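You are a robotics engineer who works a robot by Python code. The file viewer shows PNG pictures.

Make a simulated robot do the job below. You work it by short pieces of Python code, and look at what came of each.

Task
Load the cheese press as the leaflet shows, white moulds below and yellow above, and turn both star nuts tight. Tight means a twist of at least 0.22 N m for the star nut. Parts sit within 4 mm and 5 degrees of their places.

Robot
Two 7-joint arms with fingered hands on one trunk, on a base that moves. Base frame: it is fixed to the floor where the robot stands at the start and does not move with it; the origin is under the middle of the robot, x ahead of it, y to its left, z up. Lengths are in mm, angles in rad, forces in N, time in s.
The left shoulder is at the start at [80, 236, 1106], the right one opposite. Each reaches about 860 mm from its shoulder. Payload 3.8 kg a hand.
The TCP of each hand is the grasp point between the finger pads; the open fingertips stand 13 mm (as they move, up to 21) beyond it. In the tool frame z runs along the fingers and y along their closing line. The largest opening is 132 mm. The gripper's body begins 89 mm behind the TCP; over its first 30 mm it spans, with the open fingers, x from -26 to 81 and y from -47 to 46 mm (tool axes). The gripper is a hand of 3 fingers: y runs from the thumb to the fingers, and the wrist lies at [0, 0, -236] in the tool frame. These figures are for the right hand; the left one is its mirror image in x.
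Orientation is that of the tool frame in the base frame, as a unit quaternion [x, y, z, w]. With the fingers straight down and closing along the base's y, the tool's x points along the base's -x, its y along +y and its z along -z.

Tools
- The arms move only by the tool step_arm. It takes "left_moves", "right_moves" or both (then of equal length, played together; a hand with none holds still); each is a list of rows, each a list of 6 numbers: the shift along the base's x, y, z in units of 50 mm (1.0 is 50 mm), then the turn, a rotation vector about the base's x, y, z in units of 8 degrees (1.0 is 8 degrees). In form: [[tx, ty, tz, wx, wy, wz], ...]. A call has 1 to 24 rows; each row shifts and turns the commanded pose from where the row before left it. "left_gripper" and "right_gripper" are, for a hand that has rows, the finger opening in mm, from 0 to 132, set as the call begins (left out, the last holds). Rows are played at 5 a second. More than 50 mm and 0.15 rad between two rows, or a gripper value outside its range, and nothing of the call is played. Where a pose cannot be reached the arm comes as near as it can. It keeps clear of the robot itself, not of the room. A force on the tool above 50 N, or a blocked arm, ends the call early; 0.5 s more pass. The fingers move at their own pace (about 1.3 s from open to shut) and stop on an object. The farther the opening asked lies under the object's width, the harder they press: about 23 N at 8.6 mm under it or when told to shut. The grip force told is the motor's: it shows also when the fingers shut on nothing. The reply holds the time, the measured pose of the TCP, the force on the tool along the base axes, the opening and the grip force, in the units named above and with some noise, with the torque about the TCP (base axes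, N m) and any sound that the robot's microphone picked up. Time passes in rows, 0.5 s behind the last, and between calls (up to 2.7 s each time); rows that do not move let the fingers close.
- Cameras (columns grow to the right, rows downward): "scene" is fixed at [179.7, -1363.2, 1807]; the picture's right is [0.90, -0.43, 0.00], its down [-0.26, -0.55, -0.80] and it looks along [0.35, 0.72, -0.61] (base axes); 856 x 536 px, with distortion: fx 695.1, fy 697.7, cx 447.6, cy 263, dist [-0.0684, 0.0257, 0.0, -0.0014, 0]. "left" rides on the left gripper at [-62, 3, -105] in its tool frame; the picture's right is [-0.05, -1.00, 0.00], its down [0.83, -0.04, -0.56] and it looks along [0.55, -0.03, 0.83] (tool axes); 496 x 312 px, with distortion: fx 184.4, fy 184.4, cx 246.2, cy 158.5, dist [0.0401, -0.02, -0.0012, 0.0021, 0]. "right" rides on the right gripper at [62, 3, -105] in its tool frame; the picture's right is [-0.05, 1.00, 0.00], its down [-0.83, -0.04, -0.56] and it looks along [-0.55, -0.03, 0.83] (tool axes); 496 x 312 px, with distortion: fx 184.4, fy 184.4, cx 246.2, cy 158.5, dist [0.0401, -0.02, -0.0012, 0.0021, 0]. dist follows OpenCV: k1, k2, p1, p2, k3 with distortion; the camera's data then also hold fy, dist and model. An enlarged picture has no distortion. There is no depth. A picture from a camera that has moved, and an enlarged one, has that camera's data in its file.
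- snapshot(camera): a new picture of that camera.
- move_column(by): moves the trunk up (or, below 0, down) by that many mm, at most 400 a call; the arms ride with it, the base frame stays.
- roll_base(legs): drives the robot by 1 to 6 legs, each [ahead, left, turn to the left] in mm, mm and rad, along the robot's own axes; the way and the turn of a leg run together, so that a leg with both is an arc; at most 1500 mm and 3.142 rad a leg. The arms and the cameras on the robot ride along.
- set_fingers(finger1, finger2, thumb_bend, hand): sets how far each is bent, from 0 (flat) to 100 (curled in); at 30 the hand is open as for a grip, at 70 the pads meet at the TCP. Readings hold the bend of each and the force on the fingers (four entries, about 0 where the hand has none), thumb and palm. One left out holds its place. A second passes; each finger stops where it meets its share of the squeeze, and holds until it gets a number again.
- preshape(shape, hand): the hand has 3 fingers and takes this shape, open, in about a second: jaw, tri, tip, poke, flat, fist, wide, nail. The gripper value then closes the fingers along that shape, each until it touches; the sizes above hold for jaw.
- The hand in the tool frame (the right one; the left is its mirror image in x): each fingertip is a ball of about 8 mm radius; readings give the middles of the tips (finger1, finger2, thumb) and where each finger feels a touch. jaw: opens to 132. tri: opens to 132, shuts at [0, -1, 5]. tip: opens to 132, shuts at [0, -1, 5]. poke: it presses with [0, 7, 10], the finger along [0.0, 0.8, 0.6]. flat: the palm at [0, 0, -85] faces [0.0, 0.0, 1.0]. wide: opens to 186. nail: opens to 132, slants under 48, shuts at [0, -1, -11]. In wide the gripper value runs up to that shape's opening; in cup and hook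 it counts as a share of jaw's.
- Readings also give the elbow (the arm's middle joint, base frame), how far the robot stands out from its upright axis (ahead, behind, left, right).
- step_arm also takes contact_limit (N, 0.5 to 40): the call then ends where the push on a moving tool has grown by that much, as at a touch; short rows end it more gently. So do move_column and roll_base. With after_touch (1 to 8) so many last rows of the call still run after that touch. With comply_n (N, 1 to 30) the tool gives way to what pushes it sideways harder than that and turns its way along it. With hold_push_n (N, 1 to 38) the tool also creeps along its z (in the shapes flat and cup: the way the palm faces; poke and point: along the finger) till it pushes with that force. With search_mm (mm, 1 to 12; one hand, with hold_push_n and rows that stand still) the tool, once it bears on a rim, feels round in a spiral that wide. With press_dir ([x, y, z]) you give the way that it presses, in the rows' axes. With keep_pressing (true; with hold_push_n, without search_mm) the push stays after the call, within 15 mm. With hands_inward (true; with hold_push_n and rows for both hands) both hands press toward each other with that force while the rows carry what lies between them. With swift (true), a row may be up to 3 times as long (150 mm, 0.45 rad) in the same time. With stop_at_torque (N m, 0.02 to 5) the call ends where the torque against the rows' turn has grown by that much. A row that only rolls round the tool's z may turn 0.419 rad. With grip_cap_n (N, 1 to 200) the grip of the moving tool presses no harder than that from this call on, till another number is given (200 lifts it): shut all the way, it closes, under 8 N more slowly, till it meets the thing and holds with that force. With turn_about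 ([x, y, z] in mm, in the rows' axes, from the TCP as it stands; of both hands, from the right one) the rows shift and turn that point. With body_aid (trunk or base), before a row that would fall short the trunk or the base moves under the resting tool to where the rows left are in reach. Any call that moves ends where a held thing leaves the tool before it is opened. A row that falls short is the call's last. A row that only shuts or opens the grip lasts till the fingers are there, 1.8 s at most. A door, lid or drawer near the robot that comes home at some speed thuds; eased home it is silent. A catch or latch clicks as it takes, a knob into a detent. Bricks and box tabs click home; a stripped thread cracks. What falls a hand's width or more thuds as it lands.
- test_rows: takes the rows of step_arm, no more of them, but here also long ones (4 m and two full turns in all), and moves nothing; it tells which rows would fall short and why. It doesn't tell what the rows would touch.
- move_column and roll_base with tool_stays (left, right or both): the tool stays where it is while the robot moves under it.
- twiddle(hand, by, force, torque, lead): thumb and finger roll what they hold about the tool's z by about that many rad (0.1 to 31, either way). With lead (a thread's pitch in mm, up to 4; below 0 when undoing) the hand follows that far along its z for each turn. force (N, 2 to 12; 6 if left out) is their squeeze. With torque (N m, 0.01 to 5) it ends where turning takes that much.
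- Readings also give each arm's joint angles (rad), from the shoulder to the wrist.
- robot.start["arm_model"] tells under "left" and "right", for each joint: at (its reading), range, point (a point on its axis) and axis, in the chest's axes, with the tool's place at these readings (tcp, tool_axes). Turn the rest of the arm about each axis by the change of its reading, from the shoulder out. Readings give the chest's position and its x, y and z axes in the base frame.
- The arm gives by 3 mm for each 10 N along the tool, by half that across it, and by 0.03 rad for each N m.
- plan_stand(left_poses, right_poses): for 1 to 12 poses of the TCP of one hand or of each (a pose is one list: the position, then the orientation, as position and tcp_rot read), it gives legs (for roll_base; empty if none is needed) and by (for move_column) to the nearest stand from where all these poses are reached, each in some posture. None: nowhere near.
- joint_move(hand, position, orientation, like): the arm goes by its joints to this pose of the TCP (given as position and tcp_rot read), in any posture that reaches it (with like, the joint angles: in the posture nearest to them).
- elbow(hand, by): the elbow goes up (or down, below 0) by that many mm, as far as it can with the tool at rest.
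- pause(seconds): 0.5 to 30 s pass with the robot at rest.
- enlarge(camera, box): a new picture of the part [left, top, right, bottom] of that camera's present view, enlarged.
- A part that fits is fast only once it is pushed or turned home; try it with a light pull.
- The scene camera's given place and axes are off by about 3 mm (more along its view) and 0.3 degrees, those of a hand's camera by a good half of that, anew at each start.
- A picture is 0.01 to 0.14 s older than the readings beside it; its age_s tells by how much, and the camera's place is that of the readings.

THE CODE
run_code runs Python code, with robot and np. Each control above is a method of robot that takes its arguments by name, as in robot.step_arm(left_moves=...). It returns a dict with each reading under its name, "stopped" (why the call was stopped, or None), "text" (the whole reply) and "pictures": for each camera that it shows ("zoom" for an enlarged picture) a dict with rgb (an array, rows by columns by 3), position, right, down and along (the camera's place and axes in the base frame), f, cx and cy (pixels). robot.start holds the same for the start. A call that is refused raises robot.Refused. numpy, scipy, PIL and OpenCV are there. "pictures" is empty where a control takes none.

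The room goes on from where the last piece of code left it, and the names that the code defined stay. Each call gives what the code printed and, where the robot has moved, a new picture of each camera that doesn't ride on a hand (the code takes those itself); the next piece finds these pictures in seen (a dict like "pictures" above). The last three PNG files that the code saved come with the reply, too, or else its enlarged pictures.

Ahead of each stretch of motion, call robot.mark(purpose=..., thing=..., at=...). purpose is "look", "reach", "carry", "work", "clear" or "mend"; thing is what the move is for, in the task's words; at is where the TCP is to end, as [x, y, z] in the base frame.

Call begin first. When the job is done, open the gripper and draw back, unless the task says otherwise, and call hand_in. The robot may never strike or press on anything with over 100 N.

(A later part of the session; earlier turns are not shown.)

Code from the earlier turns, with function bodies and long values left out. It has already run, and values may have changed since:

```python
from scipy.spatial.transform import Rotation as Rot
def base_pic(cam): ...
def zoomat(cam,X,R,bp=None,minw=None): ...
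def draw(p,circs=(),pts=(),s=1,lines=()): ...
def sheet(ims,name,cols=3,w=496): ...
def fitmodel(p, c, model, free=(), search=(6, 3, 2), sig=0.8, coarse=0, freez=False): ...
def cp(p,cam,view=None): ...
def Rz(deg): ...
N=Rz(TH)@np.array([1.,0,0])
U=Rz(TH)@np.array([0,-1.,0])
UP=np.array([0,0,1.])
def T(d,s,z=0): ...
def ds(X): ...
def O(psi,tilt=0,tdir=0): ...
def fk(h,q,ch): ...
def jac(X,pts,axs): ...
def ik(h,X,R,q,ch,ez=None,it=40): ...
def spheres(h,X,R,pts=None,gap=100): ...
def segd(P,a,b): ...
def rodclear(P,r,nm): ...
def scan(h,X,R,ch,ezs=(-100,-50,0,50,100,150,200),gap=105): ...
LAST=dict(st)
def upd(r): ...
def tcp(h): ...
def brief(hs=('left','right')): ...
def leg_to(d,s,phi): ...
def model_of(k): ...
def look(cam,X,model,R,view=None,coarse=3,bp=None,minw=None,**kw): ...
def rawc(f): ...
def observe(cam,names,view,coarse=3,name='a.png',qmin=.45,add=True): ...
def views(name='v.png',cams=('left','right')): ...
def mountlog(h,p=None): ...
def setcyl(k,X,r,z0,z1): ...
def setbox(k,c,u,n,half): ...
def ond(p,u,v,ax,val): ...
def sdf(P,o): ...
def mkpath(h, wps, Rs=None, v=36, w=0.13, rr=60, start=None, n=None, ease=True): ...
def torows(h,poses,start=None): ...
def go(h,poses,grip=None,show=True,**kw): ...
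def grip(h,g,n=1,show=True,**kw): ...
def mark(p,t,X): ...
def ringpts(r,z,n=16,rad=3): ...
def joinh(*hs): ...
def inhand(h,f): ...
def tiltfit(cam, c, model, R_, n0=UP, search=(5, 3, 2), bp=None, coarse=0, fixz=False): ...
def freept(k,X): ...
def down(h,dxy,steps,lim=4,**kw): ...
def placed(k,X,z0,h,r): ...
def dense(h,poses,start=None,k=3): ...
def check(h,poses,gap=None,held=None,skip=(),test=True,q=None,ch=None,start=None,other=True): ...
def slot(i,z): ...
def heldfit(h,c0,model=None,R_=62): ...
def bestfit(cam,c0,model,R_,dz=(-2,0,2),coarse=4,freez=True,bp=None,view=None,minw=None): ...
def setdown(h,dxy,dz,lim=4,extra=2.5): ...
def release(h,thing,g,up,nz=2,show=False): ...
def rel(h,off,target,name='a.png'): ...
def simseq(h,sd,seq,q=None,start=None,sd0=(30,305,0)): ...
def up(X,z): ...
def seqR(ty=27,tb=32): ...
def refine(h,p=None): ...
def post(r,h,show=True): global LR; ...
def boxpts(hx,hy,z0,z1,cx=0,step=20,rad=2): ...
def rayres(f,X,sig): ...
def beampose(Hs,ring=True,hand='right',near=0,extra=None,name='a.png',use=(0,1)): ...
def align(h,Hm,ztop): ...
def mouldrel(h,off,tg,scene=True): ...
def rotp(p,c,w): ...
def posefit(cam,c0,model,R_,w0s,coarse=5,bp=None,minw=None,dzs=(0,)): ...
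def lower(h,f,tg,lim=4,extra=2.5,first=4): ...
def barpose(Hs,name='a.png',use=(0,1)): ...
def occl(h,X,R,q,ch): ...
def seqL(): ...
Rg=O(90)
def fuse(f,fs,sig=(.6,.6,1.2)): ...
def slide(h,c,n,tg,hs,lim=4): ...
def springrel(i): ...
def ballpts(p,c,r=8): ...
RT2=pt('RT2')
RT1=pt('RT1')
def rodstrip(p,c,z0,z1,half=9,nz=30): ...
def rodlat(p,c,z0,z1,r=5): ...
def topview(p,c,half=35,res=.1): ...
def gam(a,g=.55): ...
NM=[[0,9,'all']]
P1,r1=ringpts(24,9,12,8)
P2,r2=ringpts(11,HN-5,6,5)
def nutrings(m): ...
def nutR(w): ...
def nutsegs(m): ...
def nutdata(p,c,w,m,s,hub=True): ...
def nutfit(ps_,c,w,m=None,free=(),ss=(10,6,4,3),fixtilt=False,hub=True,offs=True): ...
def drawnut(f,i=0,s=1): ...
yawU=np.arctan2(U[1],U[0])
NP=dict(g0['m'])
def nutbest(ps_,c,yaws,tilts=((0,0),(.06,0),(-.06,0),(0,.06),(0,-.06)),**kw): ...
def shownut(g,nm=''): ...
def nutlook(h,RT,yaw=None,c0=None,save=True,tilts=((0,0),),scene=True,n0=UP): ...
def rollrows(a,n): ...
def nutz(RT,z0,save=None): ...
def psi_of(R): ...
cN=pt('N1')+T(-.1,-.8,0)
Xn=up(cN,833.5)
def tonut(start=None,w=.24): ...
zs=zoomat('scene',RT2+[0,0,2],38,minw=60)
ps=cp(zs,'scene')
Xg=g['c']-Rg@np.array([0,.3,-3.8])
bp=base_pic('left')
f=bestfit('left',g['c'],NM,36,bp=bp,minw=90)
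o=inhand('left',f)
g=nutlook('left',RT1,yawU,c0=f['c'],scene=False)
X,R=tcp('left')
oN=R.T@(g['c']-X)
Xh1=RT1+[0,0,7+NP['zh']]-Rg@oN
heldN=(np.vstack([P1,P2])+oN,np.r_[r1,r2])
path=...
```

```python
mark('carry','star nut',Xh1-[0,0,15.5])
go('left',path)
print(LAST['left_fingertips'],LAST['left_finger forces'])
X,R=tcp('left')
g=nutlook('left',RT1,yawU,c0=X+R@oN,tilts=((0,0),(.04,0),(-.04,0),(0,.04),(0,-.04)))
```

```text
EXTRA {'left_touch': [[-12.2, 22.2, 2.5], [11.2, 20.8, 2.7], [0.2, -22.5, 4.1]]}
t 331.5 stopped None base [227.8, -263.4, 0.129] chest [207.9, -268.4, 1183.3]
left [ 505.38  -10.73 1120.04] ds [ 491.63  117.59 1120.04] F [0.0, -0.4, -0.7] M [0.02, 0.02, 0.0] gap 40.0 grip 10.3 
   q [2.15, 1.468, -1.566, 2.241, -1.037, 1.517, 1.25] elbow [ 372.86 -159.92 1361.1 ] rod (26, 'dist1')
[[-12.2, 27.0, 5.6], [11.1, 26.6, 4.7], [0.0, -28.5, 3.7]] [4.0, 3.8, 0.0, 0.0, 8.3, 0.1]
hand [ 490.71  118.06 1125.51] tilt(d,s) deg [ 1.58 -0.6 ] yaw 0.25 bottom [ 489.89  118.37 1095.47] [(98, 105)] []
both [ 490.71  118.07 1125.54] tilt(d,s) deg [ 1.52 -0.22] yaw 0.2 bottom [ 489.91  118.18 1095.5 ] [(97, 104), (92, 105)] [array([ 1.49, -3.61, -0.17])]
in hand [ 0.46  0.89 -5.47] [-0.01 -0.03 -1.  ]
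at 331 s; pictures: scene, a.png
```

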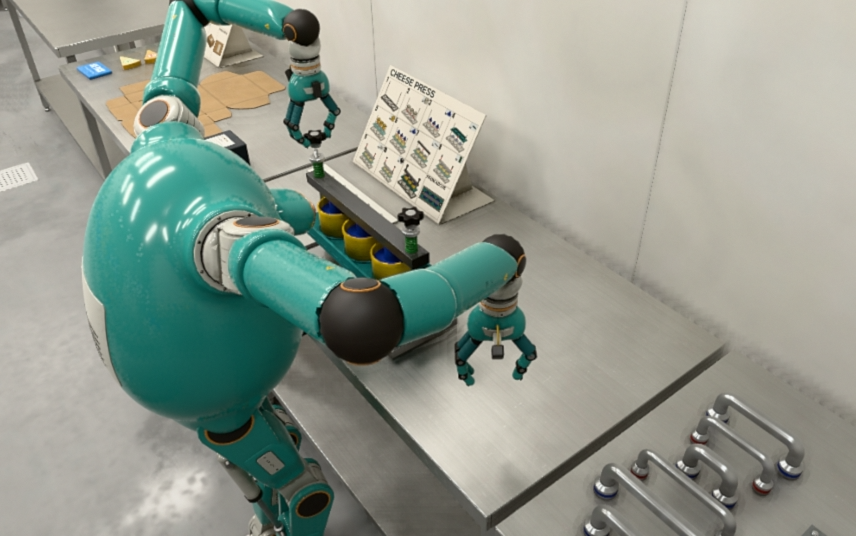

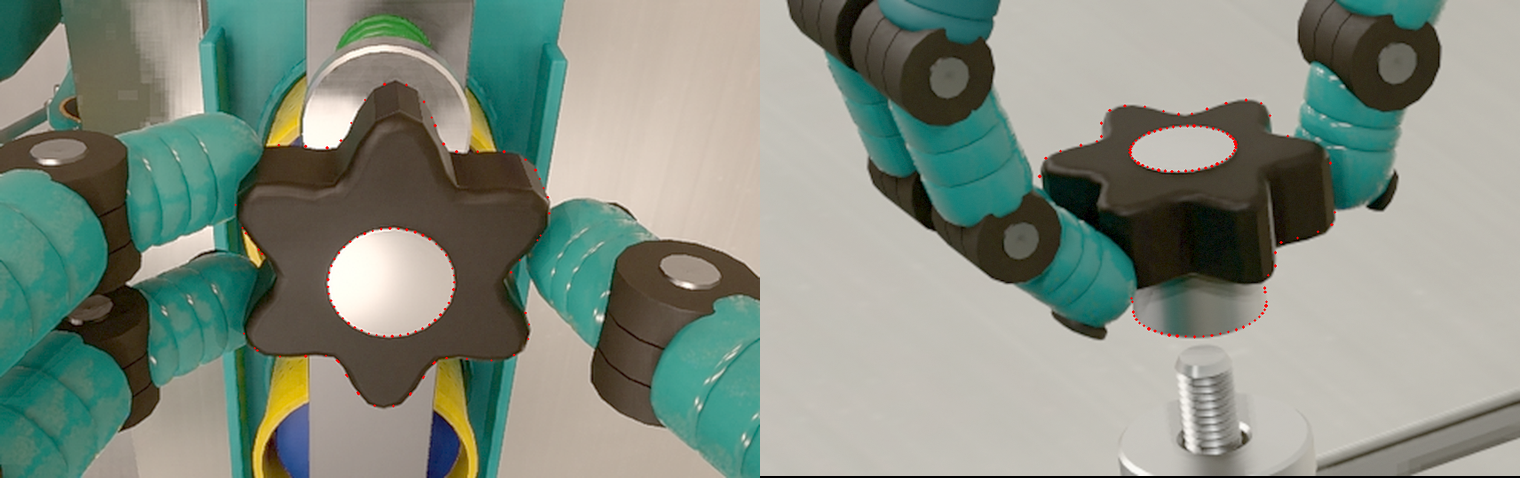

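```python
n_=UP+np.radians(1.55)*N-np.radians(.4)*U;n_/=np.linalg.norm(n_)
cb=g['c']-n_*NP['zh'];tg=up(cb-.4*N-1.0*U,1087.6)
c=slide('left',cb,n_,tg,[6,3.5,1.5,0,-1.5,-3.5,-6,-8,-9.5,-10.7],4)
print(ds(c))
X,R=tcp('left')
g=nutlook('left',RT1,yawU,c0=X+R@oN);print(nutz(RT1,1109))
```

```text
EXTRA {'left_touch': [[-11.9, 20.3, 2.6], [10.4, 20.9, 1.7], [0.2, -22.9, 3.4]]}
t 334.4 stopped None base [227.8, -263.5, 0.129] chest [208.1, -268.6, 1183.4]
left [ 503.81   -9.28 1101.89] ds [ 490.4   115.84 1101.89] F [1.0, -1.7, 1.9] M [0.0, -0.04, 0.0] gap 40.1 grip 9.9 
   q [2.121, 1.475, -1.574, 2.295, -1.096, 1.471, 1.283] elbow [ 371.22 -161.81 1351.7 ] rod (17, 'dist1')
[ 489.26  116.45 1077.28]
hand [ 489.43  116.39 1107.91] tilt(d,s) deg [ 0.1  -0.09] yaw 0.32 bottom [ 489.38  116.43 1077.86] [(89, 98)] []
both [ 489.41  116.38 1107.93] tilt(d,s) deg [-0.04 -0.01] yaw 0.31 bottom [ 489.43  116.38 1077.88] [(89, 98), (97, 113)] [array([ 1.17, -1.76, -0.09])]
in hand [ 0.52  0.81 -6.05] [-0.01 -0.03 -1.  ]
(np.float64(1109.14), -0.0, np.float64(1.0))
at 334 s; pictures: scene, a.png
```

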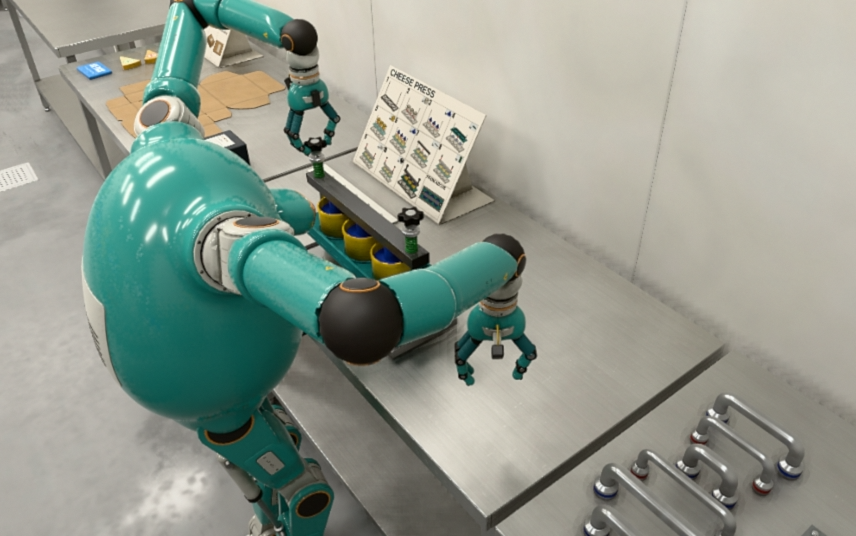

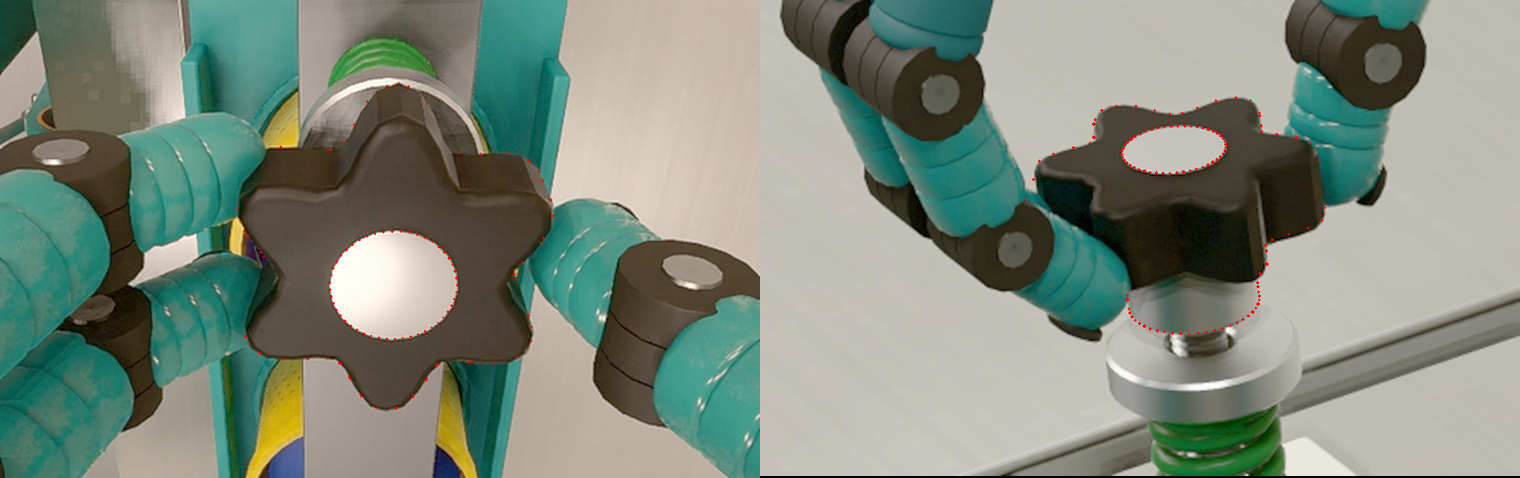

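```python
X,R=tcp('left');mark('work','star nut',X-[0,0,1])
ta=[float(v) for v in (up(g['c'],X[2])-X)]
print(robot.test_rows(left_moves=rollrows(-4.0,16))['text'].split('\n')[0])
r=robot.step_arm(left_moves=rollrows(-4.0,16),turn_about=ta,hold_push_n=4,stop_at_torque=.15)
upd(r);post(r,'left');print([l for l in r['text'].split('\n') if not l.startswith(('left_','right_'))])
X1,R1=tcp('left');da=Rot.from_matrix(R1@R.T).as_rotvec()[2];print('turned',da-2*np.pi)
g=nutlook('left',RT1,g['w'][2]+da);print(nutz(RT1,1108))
```

```text
every row is in reach
EXTRA {'left_touch': [[-10.2, 22.8, -0.2], [9.1, 20.5, 2.7], [-0.5, -22.5, 3.1]]}
t 338.1 stopped None base [227.8, -263.4, 0.129] chest [207.7, -268.1, 1183.3]
left [ 500.2   -8.9 1098. ] ds [ 486.95  114.7  1098.  ] F [-1.0, 3.2, 3.6] M [0.1, 0.08, 0.07] gap 40.2 grip 9.7 
   q [1.628, 1.381, -0.995, 2.255, -1.133, 1.726, -2.623] elbow [ 411.38 -161.08 1283.8 ] rod (15, 'dist1')
['time: 338.1', "left joints allow a turn about the tool's z of: [0.349, -5.76]", 'trunk travel left (down, up): [-482.0, 0.0]', 'robot x, y, heading: [227.8, -263.4, 0.129]', 'stands out: [380.0, 280.0, 553.0, 620.0]', 'chest position: [207.7, -268.1, 1183.3]', 'chest axes: [[0.9845, 0.1291, -0.1187], [-0.13, 0.9915, -0.0003], [0.1176, 0.0157, 0.9929]]']
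turned -4.004728529522788
hand [ 488.94  115.75 1106.31] tilt(d,s) deg [-0.37  0.18] yaw 132.81 bottom [ 489.13  115.65 1076.26] [(104, 104)] []
both [ 488.96  115.74 1106.32] tilt(d,s) deg [-0.13  0.1 ] yaw 132.98 bottom [ 489.03  115.69 1076.27] [(105, 105), (90, 112)] [array([ 2.19, -2.4 , -0.14])]
in hand [ 0.78  1.83 -8.38] [-0.01 -0.03 -1.  ]
(np.float64(1108.2), 0.03, np.float64(1.0))
at 338 s; pictures: scene, a.png
```

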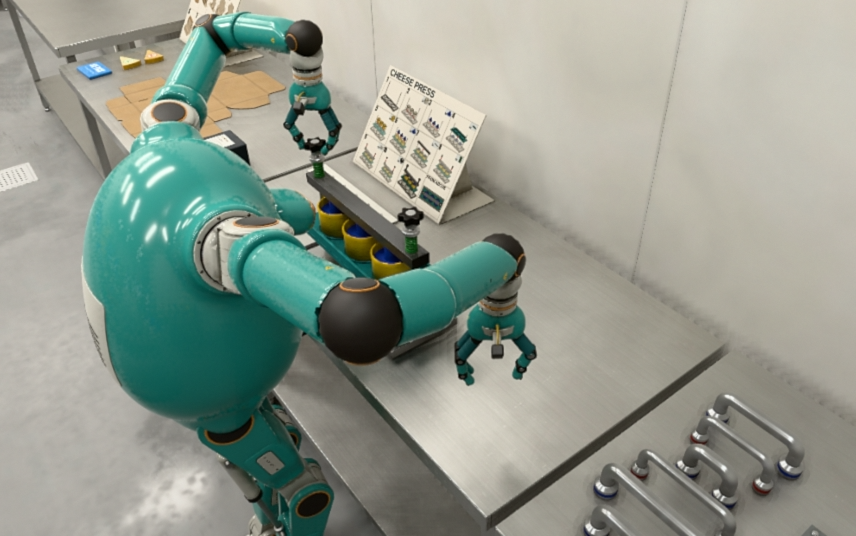

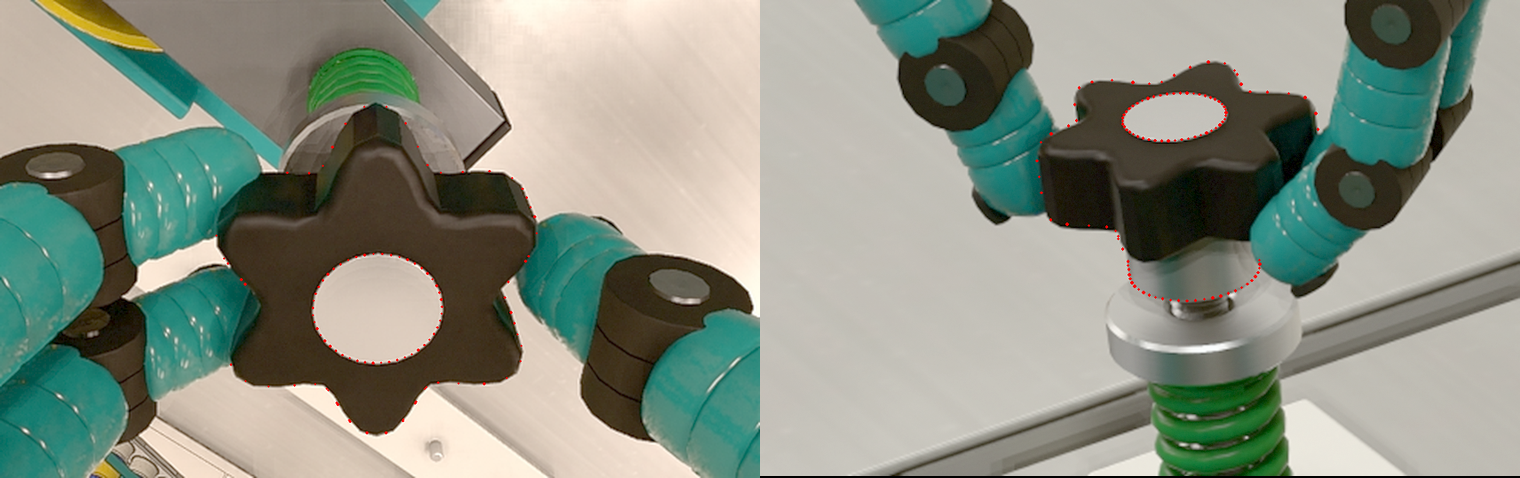

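```python
setcyl('N1',RT1,25,1078,1108.2)
AX={'left':T(489.3,116.3,0),'right':T(490.0,476.8,0)};RTS={'left':RT1,'right':RT2}
u8=np.radians(8);E0=.14
def rollseq(a):
    n=int(np.ceil((abs(a)-2*E0)/.415));s=np.sign(a);return [s*E0]+[s*(abs(a)-2*E0)/n]*n+[s*E0]
def backrows(h,a,Xe,n=None):
    X,R=tcp(h);seq=rollseq(a);tl=np.cross(R[:,2],-UP)
    rows=[[0,0,0,0,0,s/u8] for s in seq];d=(Xe-X)/50
    if np.linalg.norm(tl)<.006: tl=tl*0
    w=Rot.from_rotvec([0,0,seq[0]])*Rot.from_rotvec(tl.clip(-.035,.035))
    rows[0]=list(np.r_[d,w.as_rotvec()/u8])
    return [[0.]*6]+[[float(v) for v in r] for r in rows]
rl=backrows('left',np.radians(300),up(AX['left'],1106.3+.6-3.5))
print(len(rl),np.round(rl[1],3),np.linalg.norm(rl[1][3:])*u8)
Xr,Rr=tcp('right')
pr=[(Xr,Rr)]+mkpath('right',[T(455,690,1120),T(486,520,1165),up(AX['right'],1150),up(AX['right'],1129)],O(92.9),n=len(rl)-1)
rr_=torows('right',pr);print(max(np.linalg.norm(r[:3]) for r in rr_)*50)
check('right',pr,gap=56,test=False)
print(robot.test_rows(left_moves=rl,right_moves=rr_)['text'])
```

```text
15 [ 0.05 -0.02  0.11 -0.08 -0.2   1.  ] 0.14330918166329187
32.41154020445503
right 45 rows; ikerr 0.0 q [ 1.92  1.17 -1.23  2.08  2.05 -1.64 -1.91] elbow [ 380.91  752.98 1330.58] | [(11, 'N2', 'dist', 44), (40, 'rod2', 'dist', 44)]
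every row is in reach
left fingertips at the last pose, as now bent (base frame): [[489.0, -37.0, 1098.0], [513.0, -39.0, 1098.0], [508.0, 16.0, 1100.0]]
right fingertips at the last pose, as now bent (base frame): [[546.0, -384.0, 1122.0], [539.0, -361.0, 1122.0], [619.0, -352.0, 1123.0]]
at 338 s; pictures: scene
```

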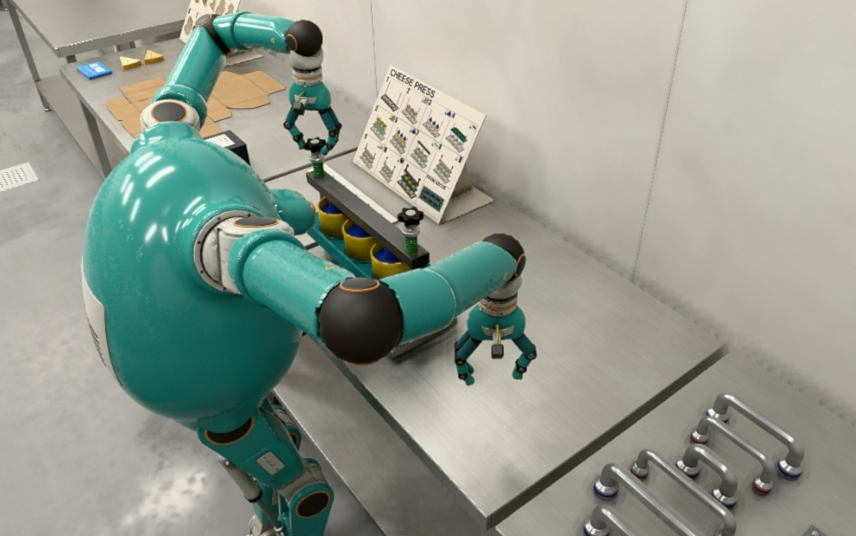

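```python
mark('reach','star nuts',up(AX['right'],1104))
r=upd(robot.step_arm(left_moves=rl,right_moves=rr_,left_gripper=58.,right_gripper=58.))
post(r,'left',False);post(r,'right',False);brief()
G={}
def both(yaws=None,hs=('left','right'),cz=None):
    ims=[]
    for h in hs:
        c0=up(AX[h],(cz or {}).get(h) or G[h]['c'][2])
        pl=cp(zoomat(h,c0,40,cp(base_pic(h),h),minw=90),h)
        f0=fitmodel(pl,c0,NM,coarse=5,search=(4,3,2),freez=True)
        y=(yaws or {}).get(h);ys=[y] if y is not None else yawU+np.arange(6)*np.pi/18
        g=nutbest([pl],f0['c'],ys,tilts=((0,0),),hub=False);G[h]=g;X,R=tcp(h);ims.append(drawnut(g,0,2))
        print(h,'nut',ds(g['c']),'yaw',round(np.degrees(g['w'][2]-yawU)%60,1),g['q'],'inhand',R.T@(g['c']-X),'psi',round(psi_of(R),1),'tooltilt',np.degrees(ds(-R[:,2])[:2]))
    sheet(ims,'/tmp/a.png',cols=2,w=700)
both(cz={'left':1107,'right':1107})
print(nutz(RT1,1108))
try: print(nutz(RT2,1108))
except Exception as e: print(e)
```

```text
t 343.2 stopped None base [227.8, -263.5, 0.129] chest [207.6, -268.6, 1183.8]
left [ 504.22  -12.23 1103.5 ] ds [ 490.18  118.81 1103.5 ] F [-0.3, -0.3, 0.3] M [0.03, 0.05, -0.01] gap 56.8 grip 0.0 
   q [2.046, 1.461, -1.496, 2.269, -1.084, 1.504, 2.52] elbow [ 377.35 -156.08 1345.2 ] rod (24, 'dist1')
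right [ 580.52 -362.12 1128.03] ds [ 490.59  476.92 1128.03] F [0.1, 0.3, 0.3] M [0.0, 0.0, -0.01] gap 57.7 grip 0.0 
   q [1.911, 1.159, -1.227, 2.075, 2.04, -1.646, -1.909] elbow [ 381.04  753.67 1327.8 ] rod (38, 'dist2')
left nut [ 489.58  117.56 1107.58] yaw 13.0 [(115, 116)] inhand [-0.97 -0.99 -4.08] psi 160.9 tooltilt [-0.12  0.04]
right nut [ 489.77  476.37 1106.96] yaw 3.0 [(90, 102)] inhand [-0.6   0.76 21.07] psi 93.1 tooltilt [ 0.1  -0.01]
(np.float64(1106.78), -3.97, np.float64(0.48))
(np.float64(1106.62), -4.5, np.float64(0.4))
at 343 s; pictures: scene, a.png
```

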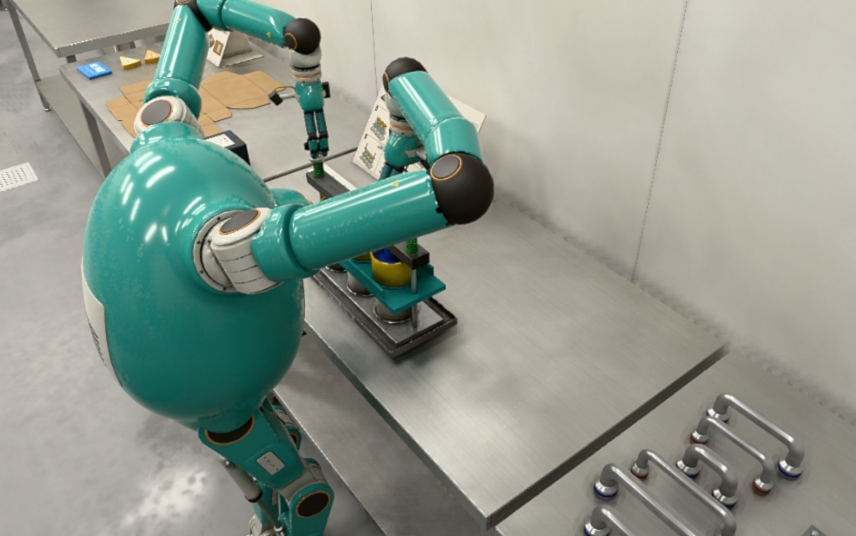

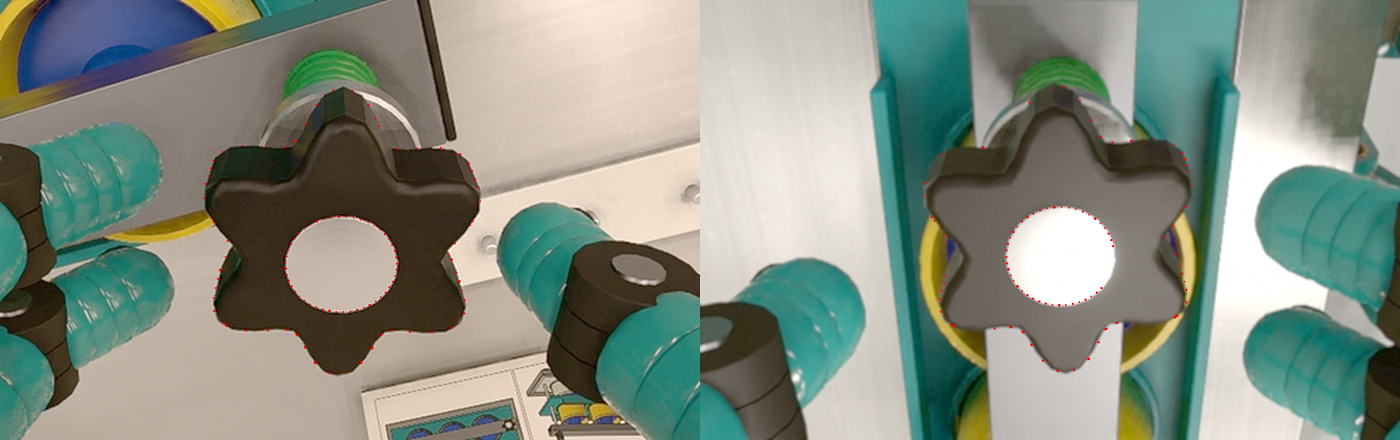

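```python
OT={'left':np.array([0,.3,-3.8]),'right':np.array([0,0,-3.8])}
def aim(h):
    X,R=tcp(h);return G[h]['c']-R@OT[h]
dl=aim('left')-tcp('left')[0];dr=aim('right')-tcp('right')[0]
fr=[.35,.35,.22,.08]
r=upd(robot.step_arm(left_moves=[[float(v) for v in np.r_[dl*k/50,0,0,0]] for k in fr],right_moves=[[float(v) for v in np.r_[dr*k/50,0,0,0]] for k in fr]))
post(r,'left',False);post(r,'right',False)
both({h:G[h]['w'][2] for h in G})
```

```text
left nut [ 490.16  117.61 1107.69] yaw 13.0 [(116, 116)] inhand [ 0.17  0.56 -3.17] psi 160.9 tooltilt [-0.13 -0.  ]
right nut [ 488.41  476.23 1107.12] yaw 2.6 [(89, 98)] inhand [-0.45  0.34 -3.21] psi 93.0 tooltilt [ 0.2  -0.03]
at 344 s; pictures: scene, a.png
```

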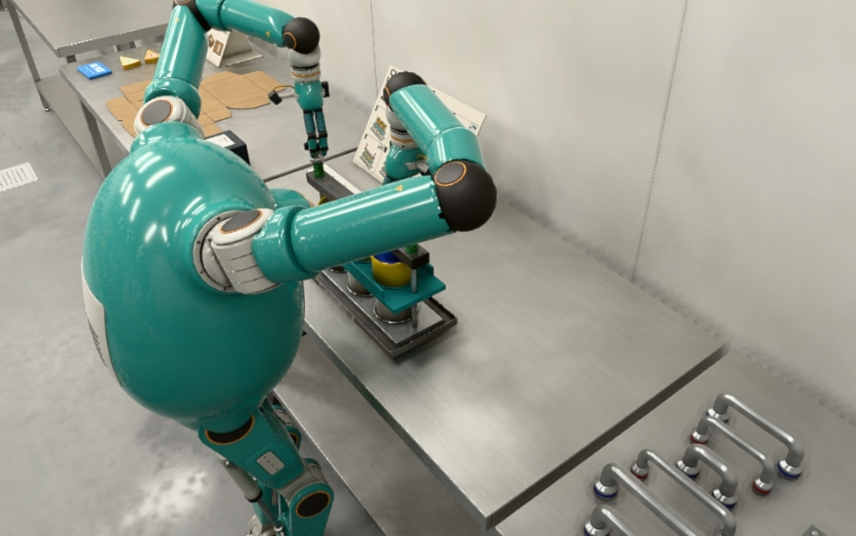

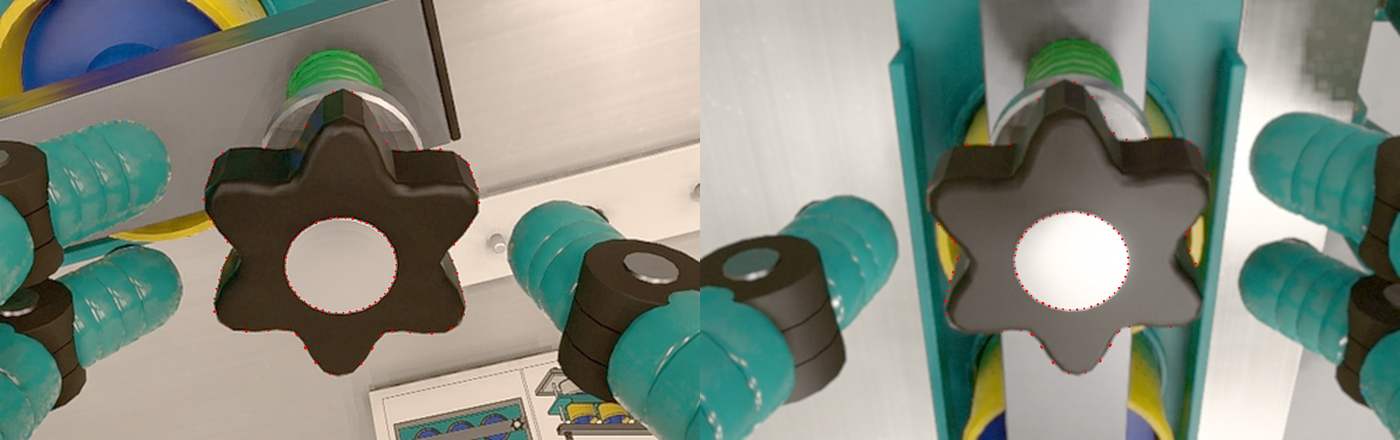

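```python
TURN={'left':228.,'right':240.}
def fwdrows(a,n=12,per=True):
    seq=[-E0]+[-(a-2*E0)/n]*n+[-E0];dz=a/2/np.pi*1.5
    rows=[[0,0,(s/2/np.pi*1.5/50 if per else 0),0,0,s/u8] for s in seq]
    if not per: rows[0][2]=rows[-1][2]=-dz/2/50
    return [[0.]*6]+[[float(v) for v in r] for r in rows]
PER=True
def status(hs=('left','right')):
    for h in hs: print(' ',h,'F',LAST[h+'_contact_force'],'M',LAST[h+'_moment'],'gap',LAST[h+'_finger_gap'],'grip',LAST[h+'_grasp_force'],'j7',LAST[h+'_joint angles'][6],'elbow z',LAST[h+'_elbow'][2])
def other(r): return [l for l in r['text'].split('\n') if not l.startswith(('left_','right_','left joints','right joints','trunk travel','robot x','stands out','chest'))]
def stroke(angs,cap=14,tq=.2,n=12):
    global PER
    R0={h:tcp(h)[1] for h in angs}
    def call(): return robot.step_arm(**{h+'_moves':fwdrows(np.radians(a),n,PER) for h,a in angs.items()},**{h+'_gripper':0. for h in angs},grip_cap_n=cap,stop_at_torque=tq)
    try: r=call()
    except robot.Refused as e:
        print('refused',e);PER=False;r=call()
    upd(r)
    for h in angs: post(r,h,False)
    print(other(r));status(angs);ys={}
    for h in angs:
        da=-np.degrees(Rot.from_matrix(tcp(h)[1]@R0[h].T).as_rotvec()[2]);da=(da+15)%360-15;ys[h]=G[h]['w'][2]-np.radians(da);DONE[h]=da
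    y0={h:G[h]['w'][2] for h in angs};both(ys,hs=tuple(angs))
    for h in angs:
        t=np.degrees(y0[h]-G[h]['w'][2]);TURN[h]+=t;print(' ',h,'hand turned',round(DONE[h],1),'nut turned',round(t,1),'total',round(TURN[h]),'expected top',round(1109.15-TURN[h]/240,2))
    return r
DONE={}
mark('work','star nuts',tcp('left')[0]-[0,0,1.2])
r=stroke({'left':300,'right':255})
```

```text
['time: 348.8']
  left F [1.9, 2.2, 0.1] M [0.06, 0.09, 0.04] gap 38.7 grip 14.3 j7 -2.625 elbow z 1282.8
  right F [-0.5, -0.6, 4.0] M [0.1, 0.06, 0.06] gap 39.0 grip 13.8 j7 2.381 elbow z 1407.5
left nut [ 488.71  116.73 1105.76] yaw 18.1 [(102, 106)] inhand [-0.89  0.64 -3.16] psi -139.4 tooltilt [-0.03  0.11]
right nut [ 488.91  477.24 1105.8 ] yaw 48.0 [(102, 105)] inhand [-0.11  0.92 -2.94] psi -162.1 tooltilt [-0.11  0.23]
  left hand turned 300.3 nut turned 294.9 total 523 expected top 1106.97
  right hand turned 255.2 nut turned 254.6 total 495 expected top 1107.09
at 349 s; pictures: scene, a.png
```

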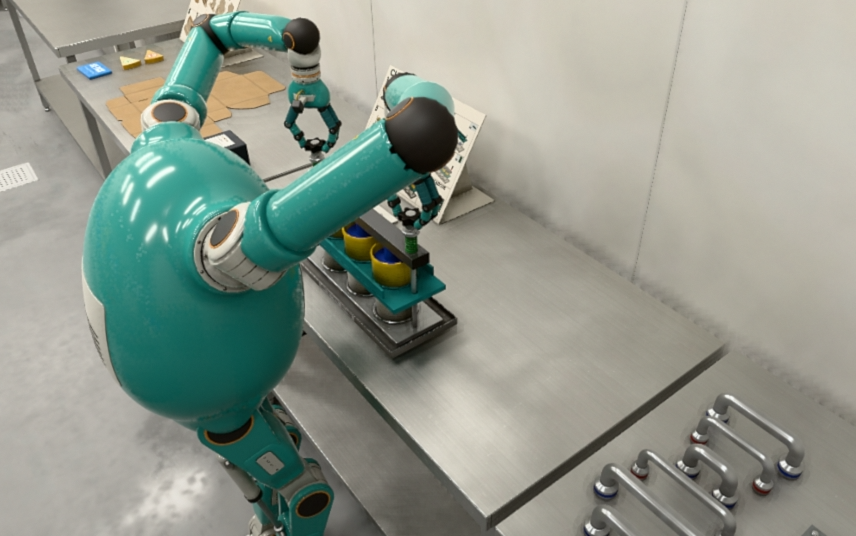

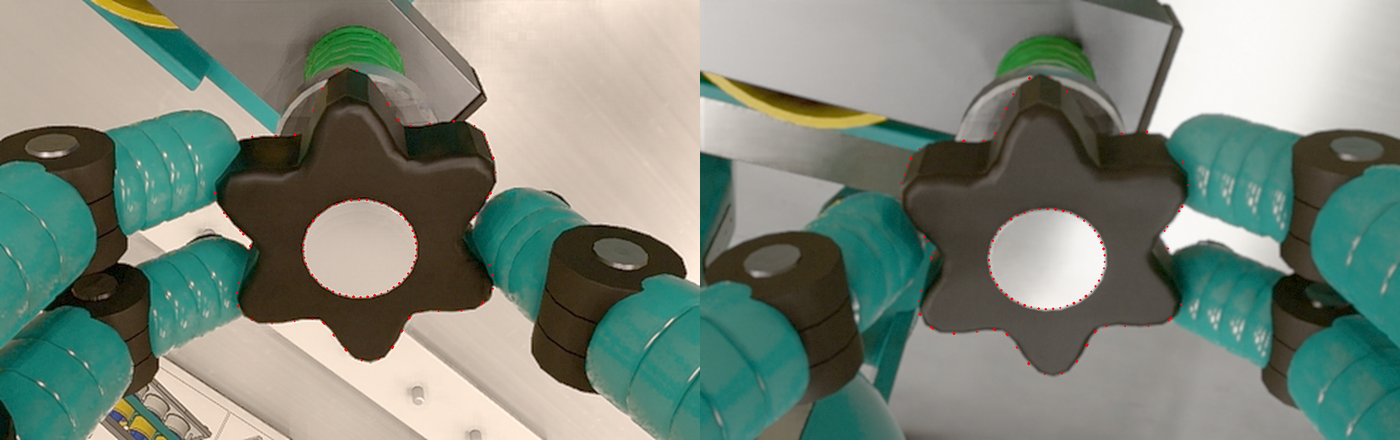

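```python
CORR={'left':np.zeros(3),'right':np.zeros(3)}
def back(angs,gap=56.):
    mv={}
    n=max(len(rollseq(np.radians(a))) for a in angs.values())-2
    for h,a in angs.items():
        a=np.radians(a);e=min(E0,a/(n+2));seq=[e]+[(a-2*e)/n]*n+[e];rows=[[0,0,0,0,0,s/u8] for s in seq];rows[0][:3]=CORR[h]/50
        mv[h+'_moves']=[[0.]*6]+[[float(v) for v in r] for r in rows];mv[h+'_gripper']=gap
    r=upd(robot.step_arm(**mv))
    for h in angs: post(r,h,False)
    print('back',other(r),[LAST[h+'_joint angles'][6] for h in angs]);y0={h:G[h]['w'][2] for h in angs};both(y0,hs=tuple(angs));ok=not r['stopped']
    for h in angs:
        e=aim(h)-tcp(h)[0];CORR[h]=.7*e if np.linalg.norm(e)>.7 else np.zeros(3);t=np.degrees(y0[h]-G[h]['w'][2]);TURN[h]+=t
        if np.linalg.norm(e[:2])>2 or abs(e[2])>3 or abs(t)>8: ok=False;print('CHECK',h,e,t)
    return ok
A2={'left':300,'right':300}
if back(A2):
    r=stroke(A2);print(nutz(RT1,1105.7),nutz(RT2,1105.8))
```

```text
back ['time: 354.2'] [2.517, -2.642]
left nut [ 490.19  116.2  1106.  ] yaw 18.1 [(117, 117)] inhand [ 0.18 -0.17 -3.19] psi 160.7 tooltilt [-0.01 -0.03]
right nut [ 488.94  476.   1106.84] yaw 47.6 [(75, 78)] inhand [-0.26  0.6  -4.6 ] psi 137.8 tooltilt [ 0.02 -0.15]
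['time: 358.7']
  left F [-0.8, 0.0, -0.1] M [0.04, 0.03, 0.03] gap 38.3 grip 13.7 j7 -2.62 elbow z 1283.2
  right F [-2.3, 0.0, 0.2] M [0.08, 0.01, 0.04] gap 39.0 grip 13.6 j7 2.389 elbow z 1408.0
left nut [ 489.53  116.   1104.49] yaw 21.9 [(101, 104)] inhand [-0.22  0.41 -3.  ] psi -139.2 tooltilt [-0.01  0.27]
right nut [ 488.64  476.58 1104.34] yaw 48.6 [(96, 99)] inhand [-0.37  0.7  -4.99] psi -162.2 tooltilt [0.23 0.11]
  left hand turned 299.9 nut turned 296.3 total 819 expected top 1105.74
  right hand turned 300.0 nut turned 299.1 total 794 expected top 1105.84
(np.float64(1105.74), 0.03, np.float64(1.0)) (np.float64(1105.92), -0.06, np.float64(1.0))
at 359 s; pictures: scene, a.png
```

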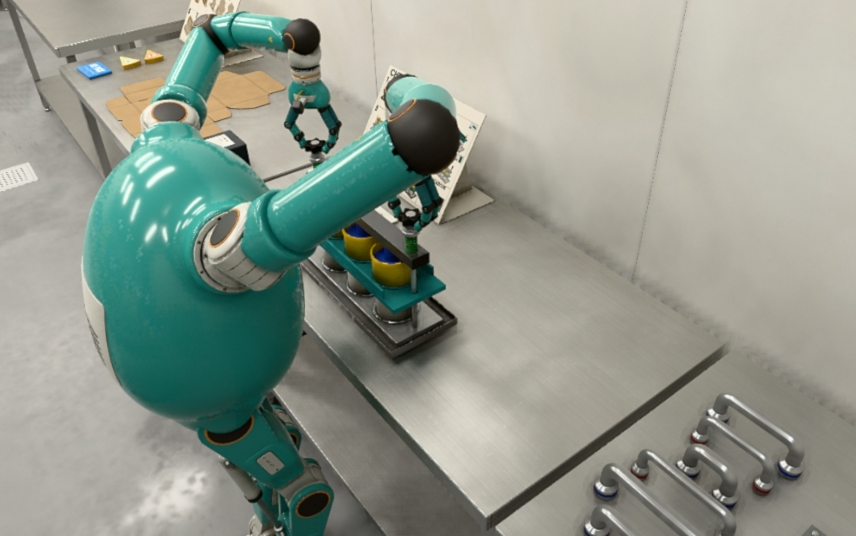

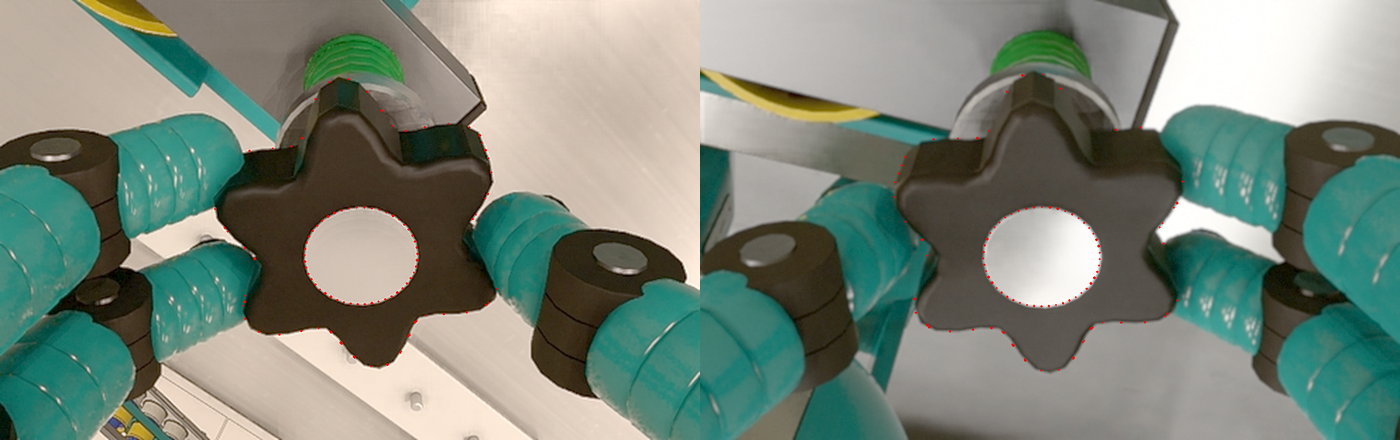

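```python
for k in range(3):
    if not back(A2): break
    r=stroke(A2);print(nutz(RT1,1109.15-TURN['left']/240),nutz(RT2,1109.2-TURN['right']/240))
    if r['stopped'] or max(abs(LAST[h+'_moment'][2]) for h in A2)>.12: break
def sceneviews(nm='/tmp/b.png'):
    sheet([gam(zoomat('scene',up(RT,1066),55,minw=80)['rgb'],.7) for RT in(RT1,RT2)],nm,cols=2,w=760)
sceneviews()
```

```text
back ['time: 363.2'] [2.519, -2.649]
left nut [ 489.49  116.77 1105.23] yaw 21.9 [(112, 113)] inhand [-0.35  0.33 -3.8 ] psi 161.0 tooltilt [0.01 0.11]
right nut [ 489.07  476.51 1104.88] yaw 48.6 [(81, 82)] inhand [ 0.05 -0.7  -4.18] psi 138.1 tooltilt [0.1 0.1]
['time: 367.3']
  left F [-1.6, -0.6, 1.3] M [-0.03, -0.03, 0.04] gap 38.3 grip 14.3 j7 -2.62 elbow z 1282.3
  right F [3.4, 2.6, -1.7] M [0.09, -0.02, 0.02] gap 37.3 grip 14.0 j7 2.386 elbow z 1409.7
left nut [ 488.27  116.3  1102.02] yaw 25.7 [(95, 104)] inhand [ 0.03  0.32 -3.53] psi -139.0 tooltilt [ 0.   -0.12]
right nut [ 488.98  476.89 1103.28] yaw 1.8 [(110, 113)] inhand [-1.53  0.42 -5.8 ] psi -162.4 tooltilt [0.04 0.39]
  left hand turned 300.1 nut turned 296.2 total 1115 expected top 1104.5
  right hand turned 300.4 nut turned 286.7 total 1081 expected top 1104.65
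(np.float64(1104.59), 0.08, np.float64(1.0)) (np.float64(1104.7), -0.07, np.float64(0.99))
back ['time: 372.2'] [2.51, -2.651]
left nut [ 489.04  117.01 1104.12] yaw 25.4 [(117, 123)] inhand [-0.69  1.03 -3.68] psi 161.0 tooltilt [0.3 0.1]
right nut [ 489.27  474.36 1104.75] yaw 1.6 [(91, 98)] inhand [-0.24  0.52 -3.61] psi 138.0 tooltilt [0.18 0.08]
['time: 376.3']
  left F [-2.4, 1.3, -0.1] M [0.0, 0.01, 0.07] gap 36.3 grip 13.0 j7 -2.623 elbow z 1281.8
  right F [0.3, 0.1, 0.0] M [-0.02, -0.04, 0.02] gap 37.3 grip 11.9 j7 2.389 elbow z 1408.4
left nut [ 490.18  116.3  1102.23] yaw 26.3 [(102, 112)] inhand [ 0.14  0.87 -3.57] psi -139.4 tooltilt [-0.09  0.02]
right nut [ 489.49  477.09 1102.82] yaw 3.9 [(112, 117)] inhand [-0.47  0.87 -3.65] psi -162.1 tooltilt [ 0.03 -0.29]
  left hand turned 300.4 nut turned 299.2 total 1415 expected top 1103.26
  right hand turned 300.1 nut turned 297.7 total 1379 expected top 1103.41
(np.float64(1103.26), 0.06, np.float64(1.0)) (np.float64(1103.48), -0.07, np.float64(1.0))
back ['time: 380.6'] [2.522, -2.655]
left nut [ 488.8   117.45 1102.21] yaw 26.3 [(117, 123)] inhand [ 0.83  0.25 -3.77] psi 161.0 tooltilt [0.07 0.12]
right nut [ 489.33  476.09 1102.17] yaw 4.0 [(95, 100)] inhand [ 0.24 -0.09 -2.81] psi 138.2 tooltilt [ 0.21 -0.05]
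EXTRA {'stopped in row 4 (left hand)': 'the torque grew by the amount asked; the commanded pose is now the measured one'}
EXTRA {'stopped in row 4 (left hand)': 'the torque grew by the amount asked; the commanded pose is now the measured one'}
['time: 382.9', 'stopped in row 4 (left hand): the torque grew by the amount asked; the commanded pose is now the measured one']
  left F [-1.9, 2.1, 1.1] M [0.02, -0.04, -0.34] gap 37.0 grip 14.3 j7 2.149 elbow z 1334.5
  right F [-0.1, -0.7, -0.6] M [0.01, -0.03, -0.04] gap 37.0 grip 10.0 j7 -2.283 elbow z 1307.5
left nut [ 489.06  116.66 1102.81] yaw 3.8 [(101, 108)] inhand [ 1.45  0.77 -4.35] psi 139.2 tooltilt [0.07 0.19]
right nut [ 489.74  476.74 1102.41] yaw 41.7 [(98, 108)] inhand [-0.25  0.33 -3.41] psi 116.3 tooltilt [0.12 0.  ]
  left hand turned 21.8 nut turned 22.5 total 1437 expected top 1103.16
  right hand turned 21.8 nut turned 22.2 total 1401 expected top 1103.31
(np.float64(1102.36), -1.71, np.float64(0.37)) (np.float64(1107.38), 2.66, np.float64(0.46))
at 383 s; pictures: scene, a.png, b.png
```

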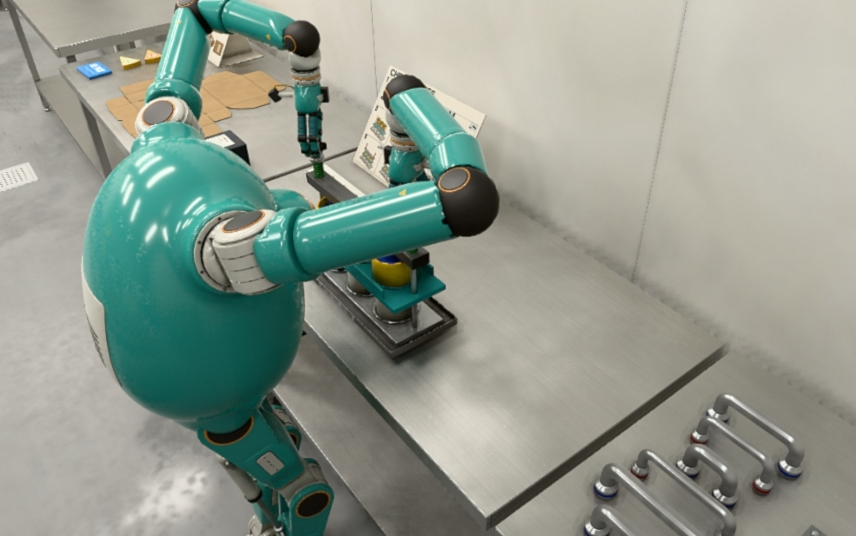

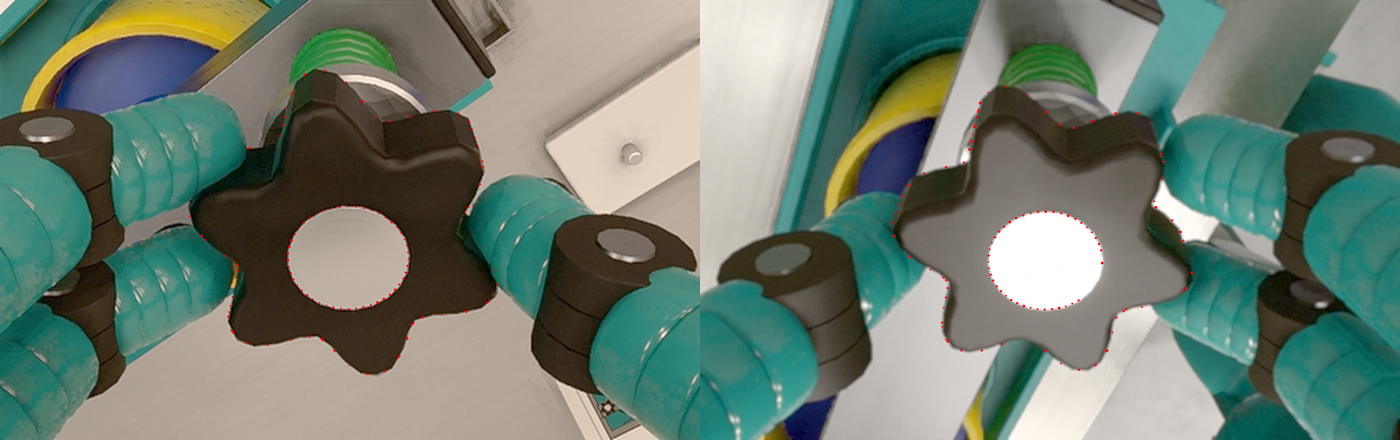

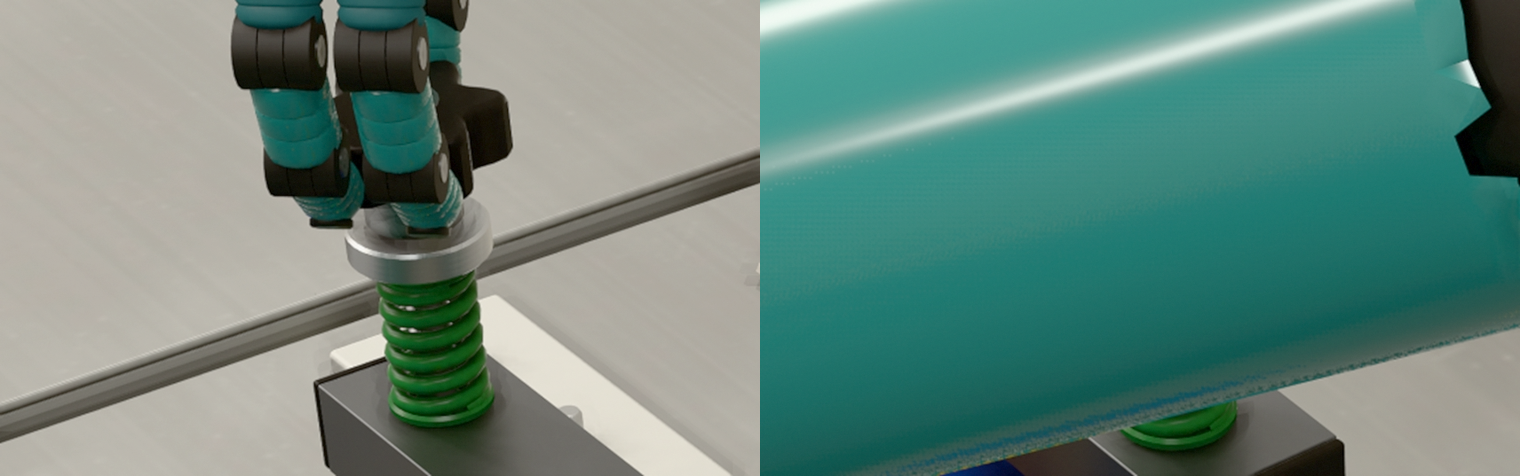

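```python
print(LR['text'])
def mz(n=6):
    v=[]
    for k in range(n):
        r=robot.snapshot(camera='left')
        if 'left_moment' not in r: return r.keys()
        v.append([r['left_moment'][2],r['right_moment'][2],r['time']])
    return np.array(v).T
print(mz())
z=zoomat('scene',up(RT1,1074),25,minw=40);ps=cp(z,'scene')
gam(draw(ps,circs=[(up(RT1,1071.3),16.15),(up(RT1,1073.1),11.45)]),.7).save('/tmp/b.png')
```

```text
time: 382.9
left_position: [502.9, -9.4, 1098.0]
left_tcp_rot: [0.969, -0.247, -0.002, -0.001]
left_contact_force: [-1.9, 2.1, 1.1]
left_moment: [0.02, -0.04, -0.34]
left_finger_gap: 37.0
left_grasp_force: 14.3
left_shape: jaw
left_bend: [60.0, 59.0, 58.0]
left_finger forces: [11.5, 6.0, 0.1, 0.0, 14.0, 0.0]
left_fingertips: [[-12.2, 23.9, 5.2], [11.5, 27.4, 5.1], [-0.6, -27.2, 3.8]]
left_touch: [[-7.9, 21.6, 5.1], [8.2, 22.7, 4.7], [-2.0, -21.2, 4.7]]
left_joint angles: [2.009, 1.47, -1.457, 2.283, -1.094, 1.517, 2.149]
left_elbow: [340.1, 239.8, 1334.5]
right_position: [579.1, -362.3, 1098.2]
right_tcp_rot: [0.901, -0.433, -0.001, 0.001]
right_contact_force: [-0.1, -0.7, -0.6]
right_moment: [0.01, -0.03, -0.04]
right_finger_gap: 37.0
right_grasp_force: 10.0
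right_shape: jaw
right_bend: [59.0, 60.0, 58.0]
right_finger forces: [5.1, 5.0, 0.0, 0.0, 9.1, 0.0]
right_fingertips: [[12.2, 26.8, 4.5], [-12.2, 25.3, 5.0], [0.7, -27.7, 3.8]]
right_touch: [[7.1, 23.0, 4.4], [-6.4, 20.7, 4.9], [0.3, -21.1, 5.0]]
right_joint angles: [1.831, 1.148, -1.204, 2.124, 1.972, -1.623, -2.283]
right_elbow: [540.5, -656.6, 1307.5]
left joints allow a turn about the tool's z of: [5.236, -0.873]
right joints allow a turn about the tool's z of: [5.934, -0.698]
trunk travel left (down, up): [-481.0, 1.0]
robot x, y, heading: [227.7, -263.5, 0.129]
stands out: [403.0, 280.0, 557.0, 491.0]
chest position: [206.6, -267.4, 1183.3]
chest axes: [[0.9841, 0.129, -0.1217], [-0.13, 0.9915, -0.0001], [0.1207, 0.0159, 0.9926]]
stopped in row 4 (left hand): the torque grew by the amount asked; the commanded pose is now the measured one
dict_keys(['stopped', 'text', 'taken', 'pictures'])
at 383 s; pictures: b.png
```

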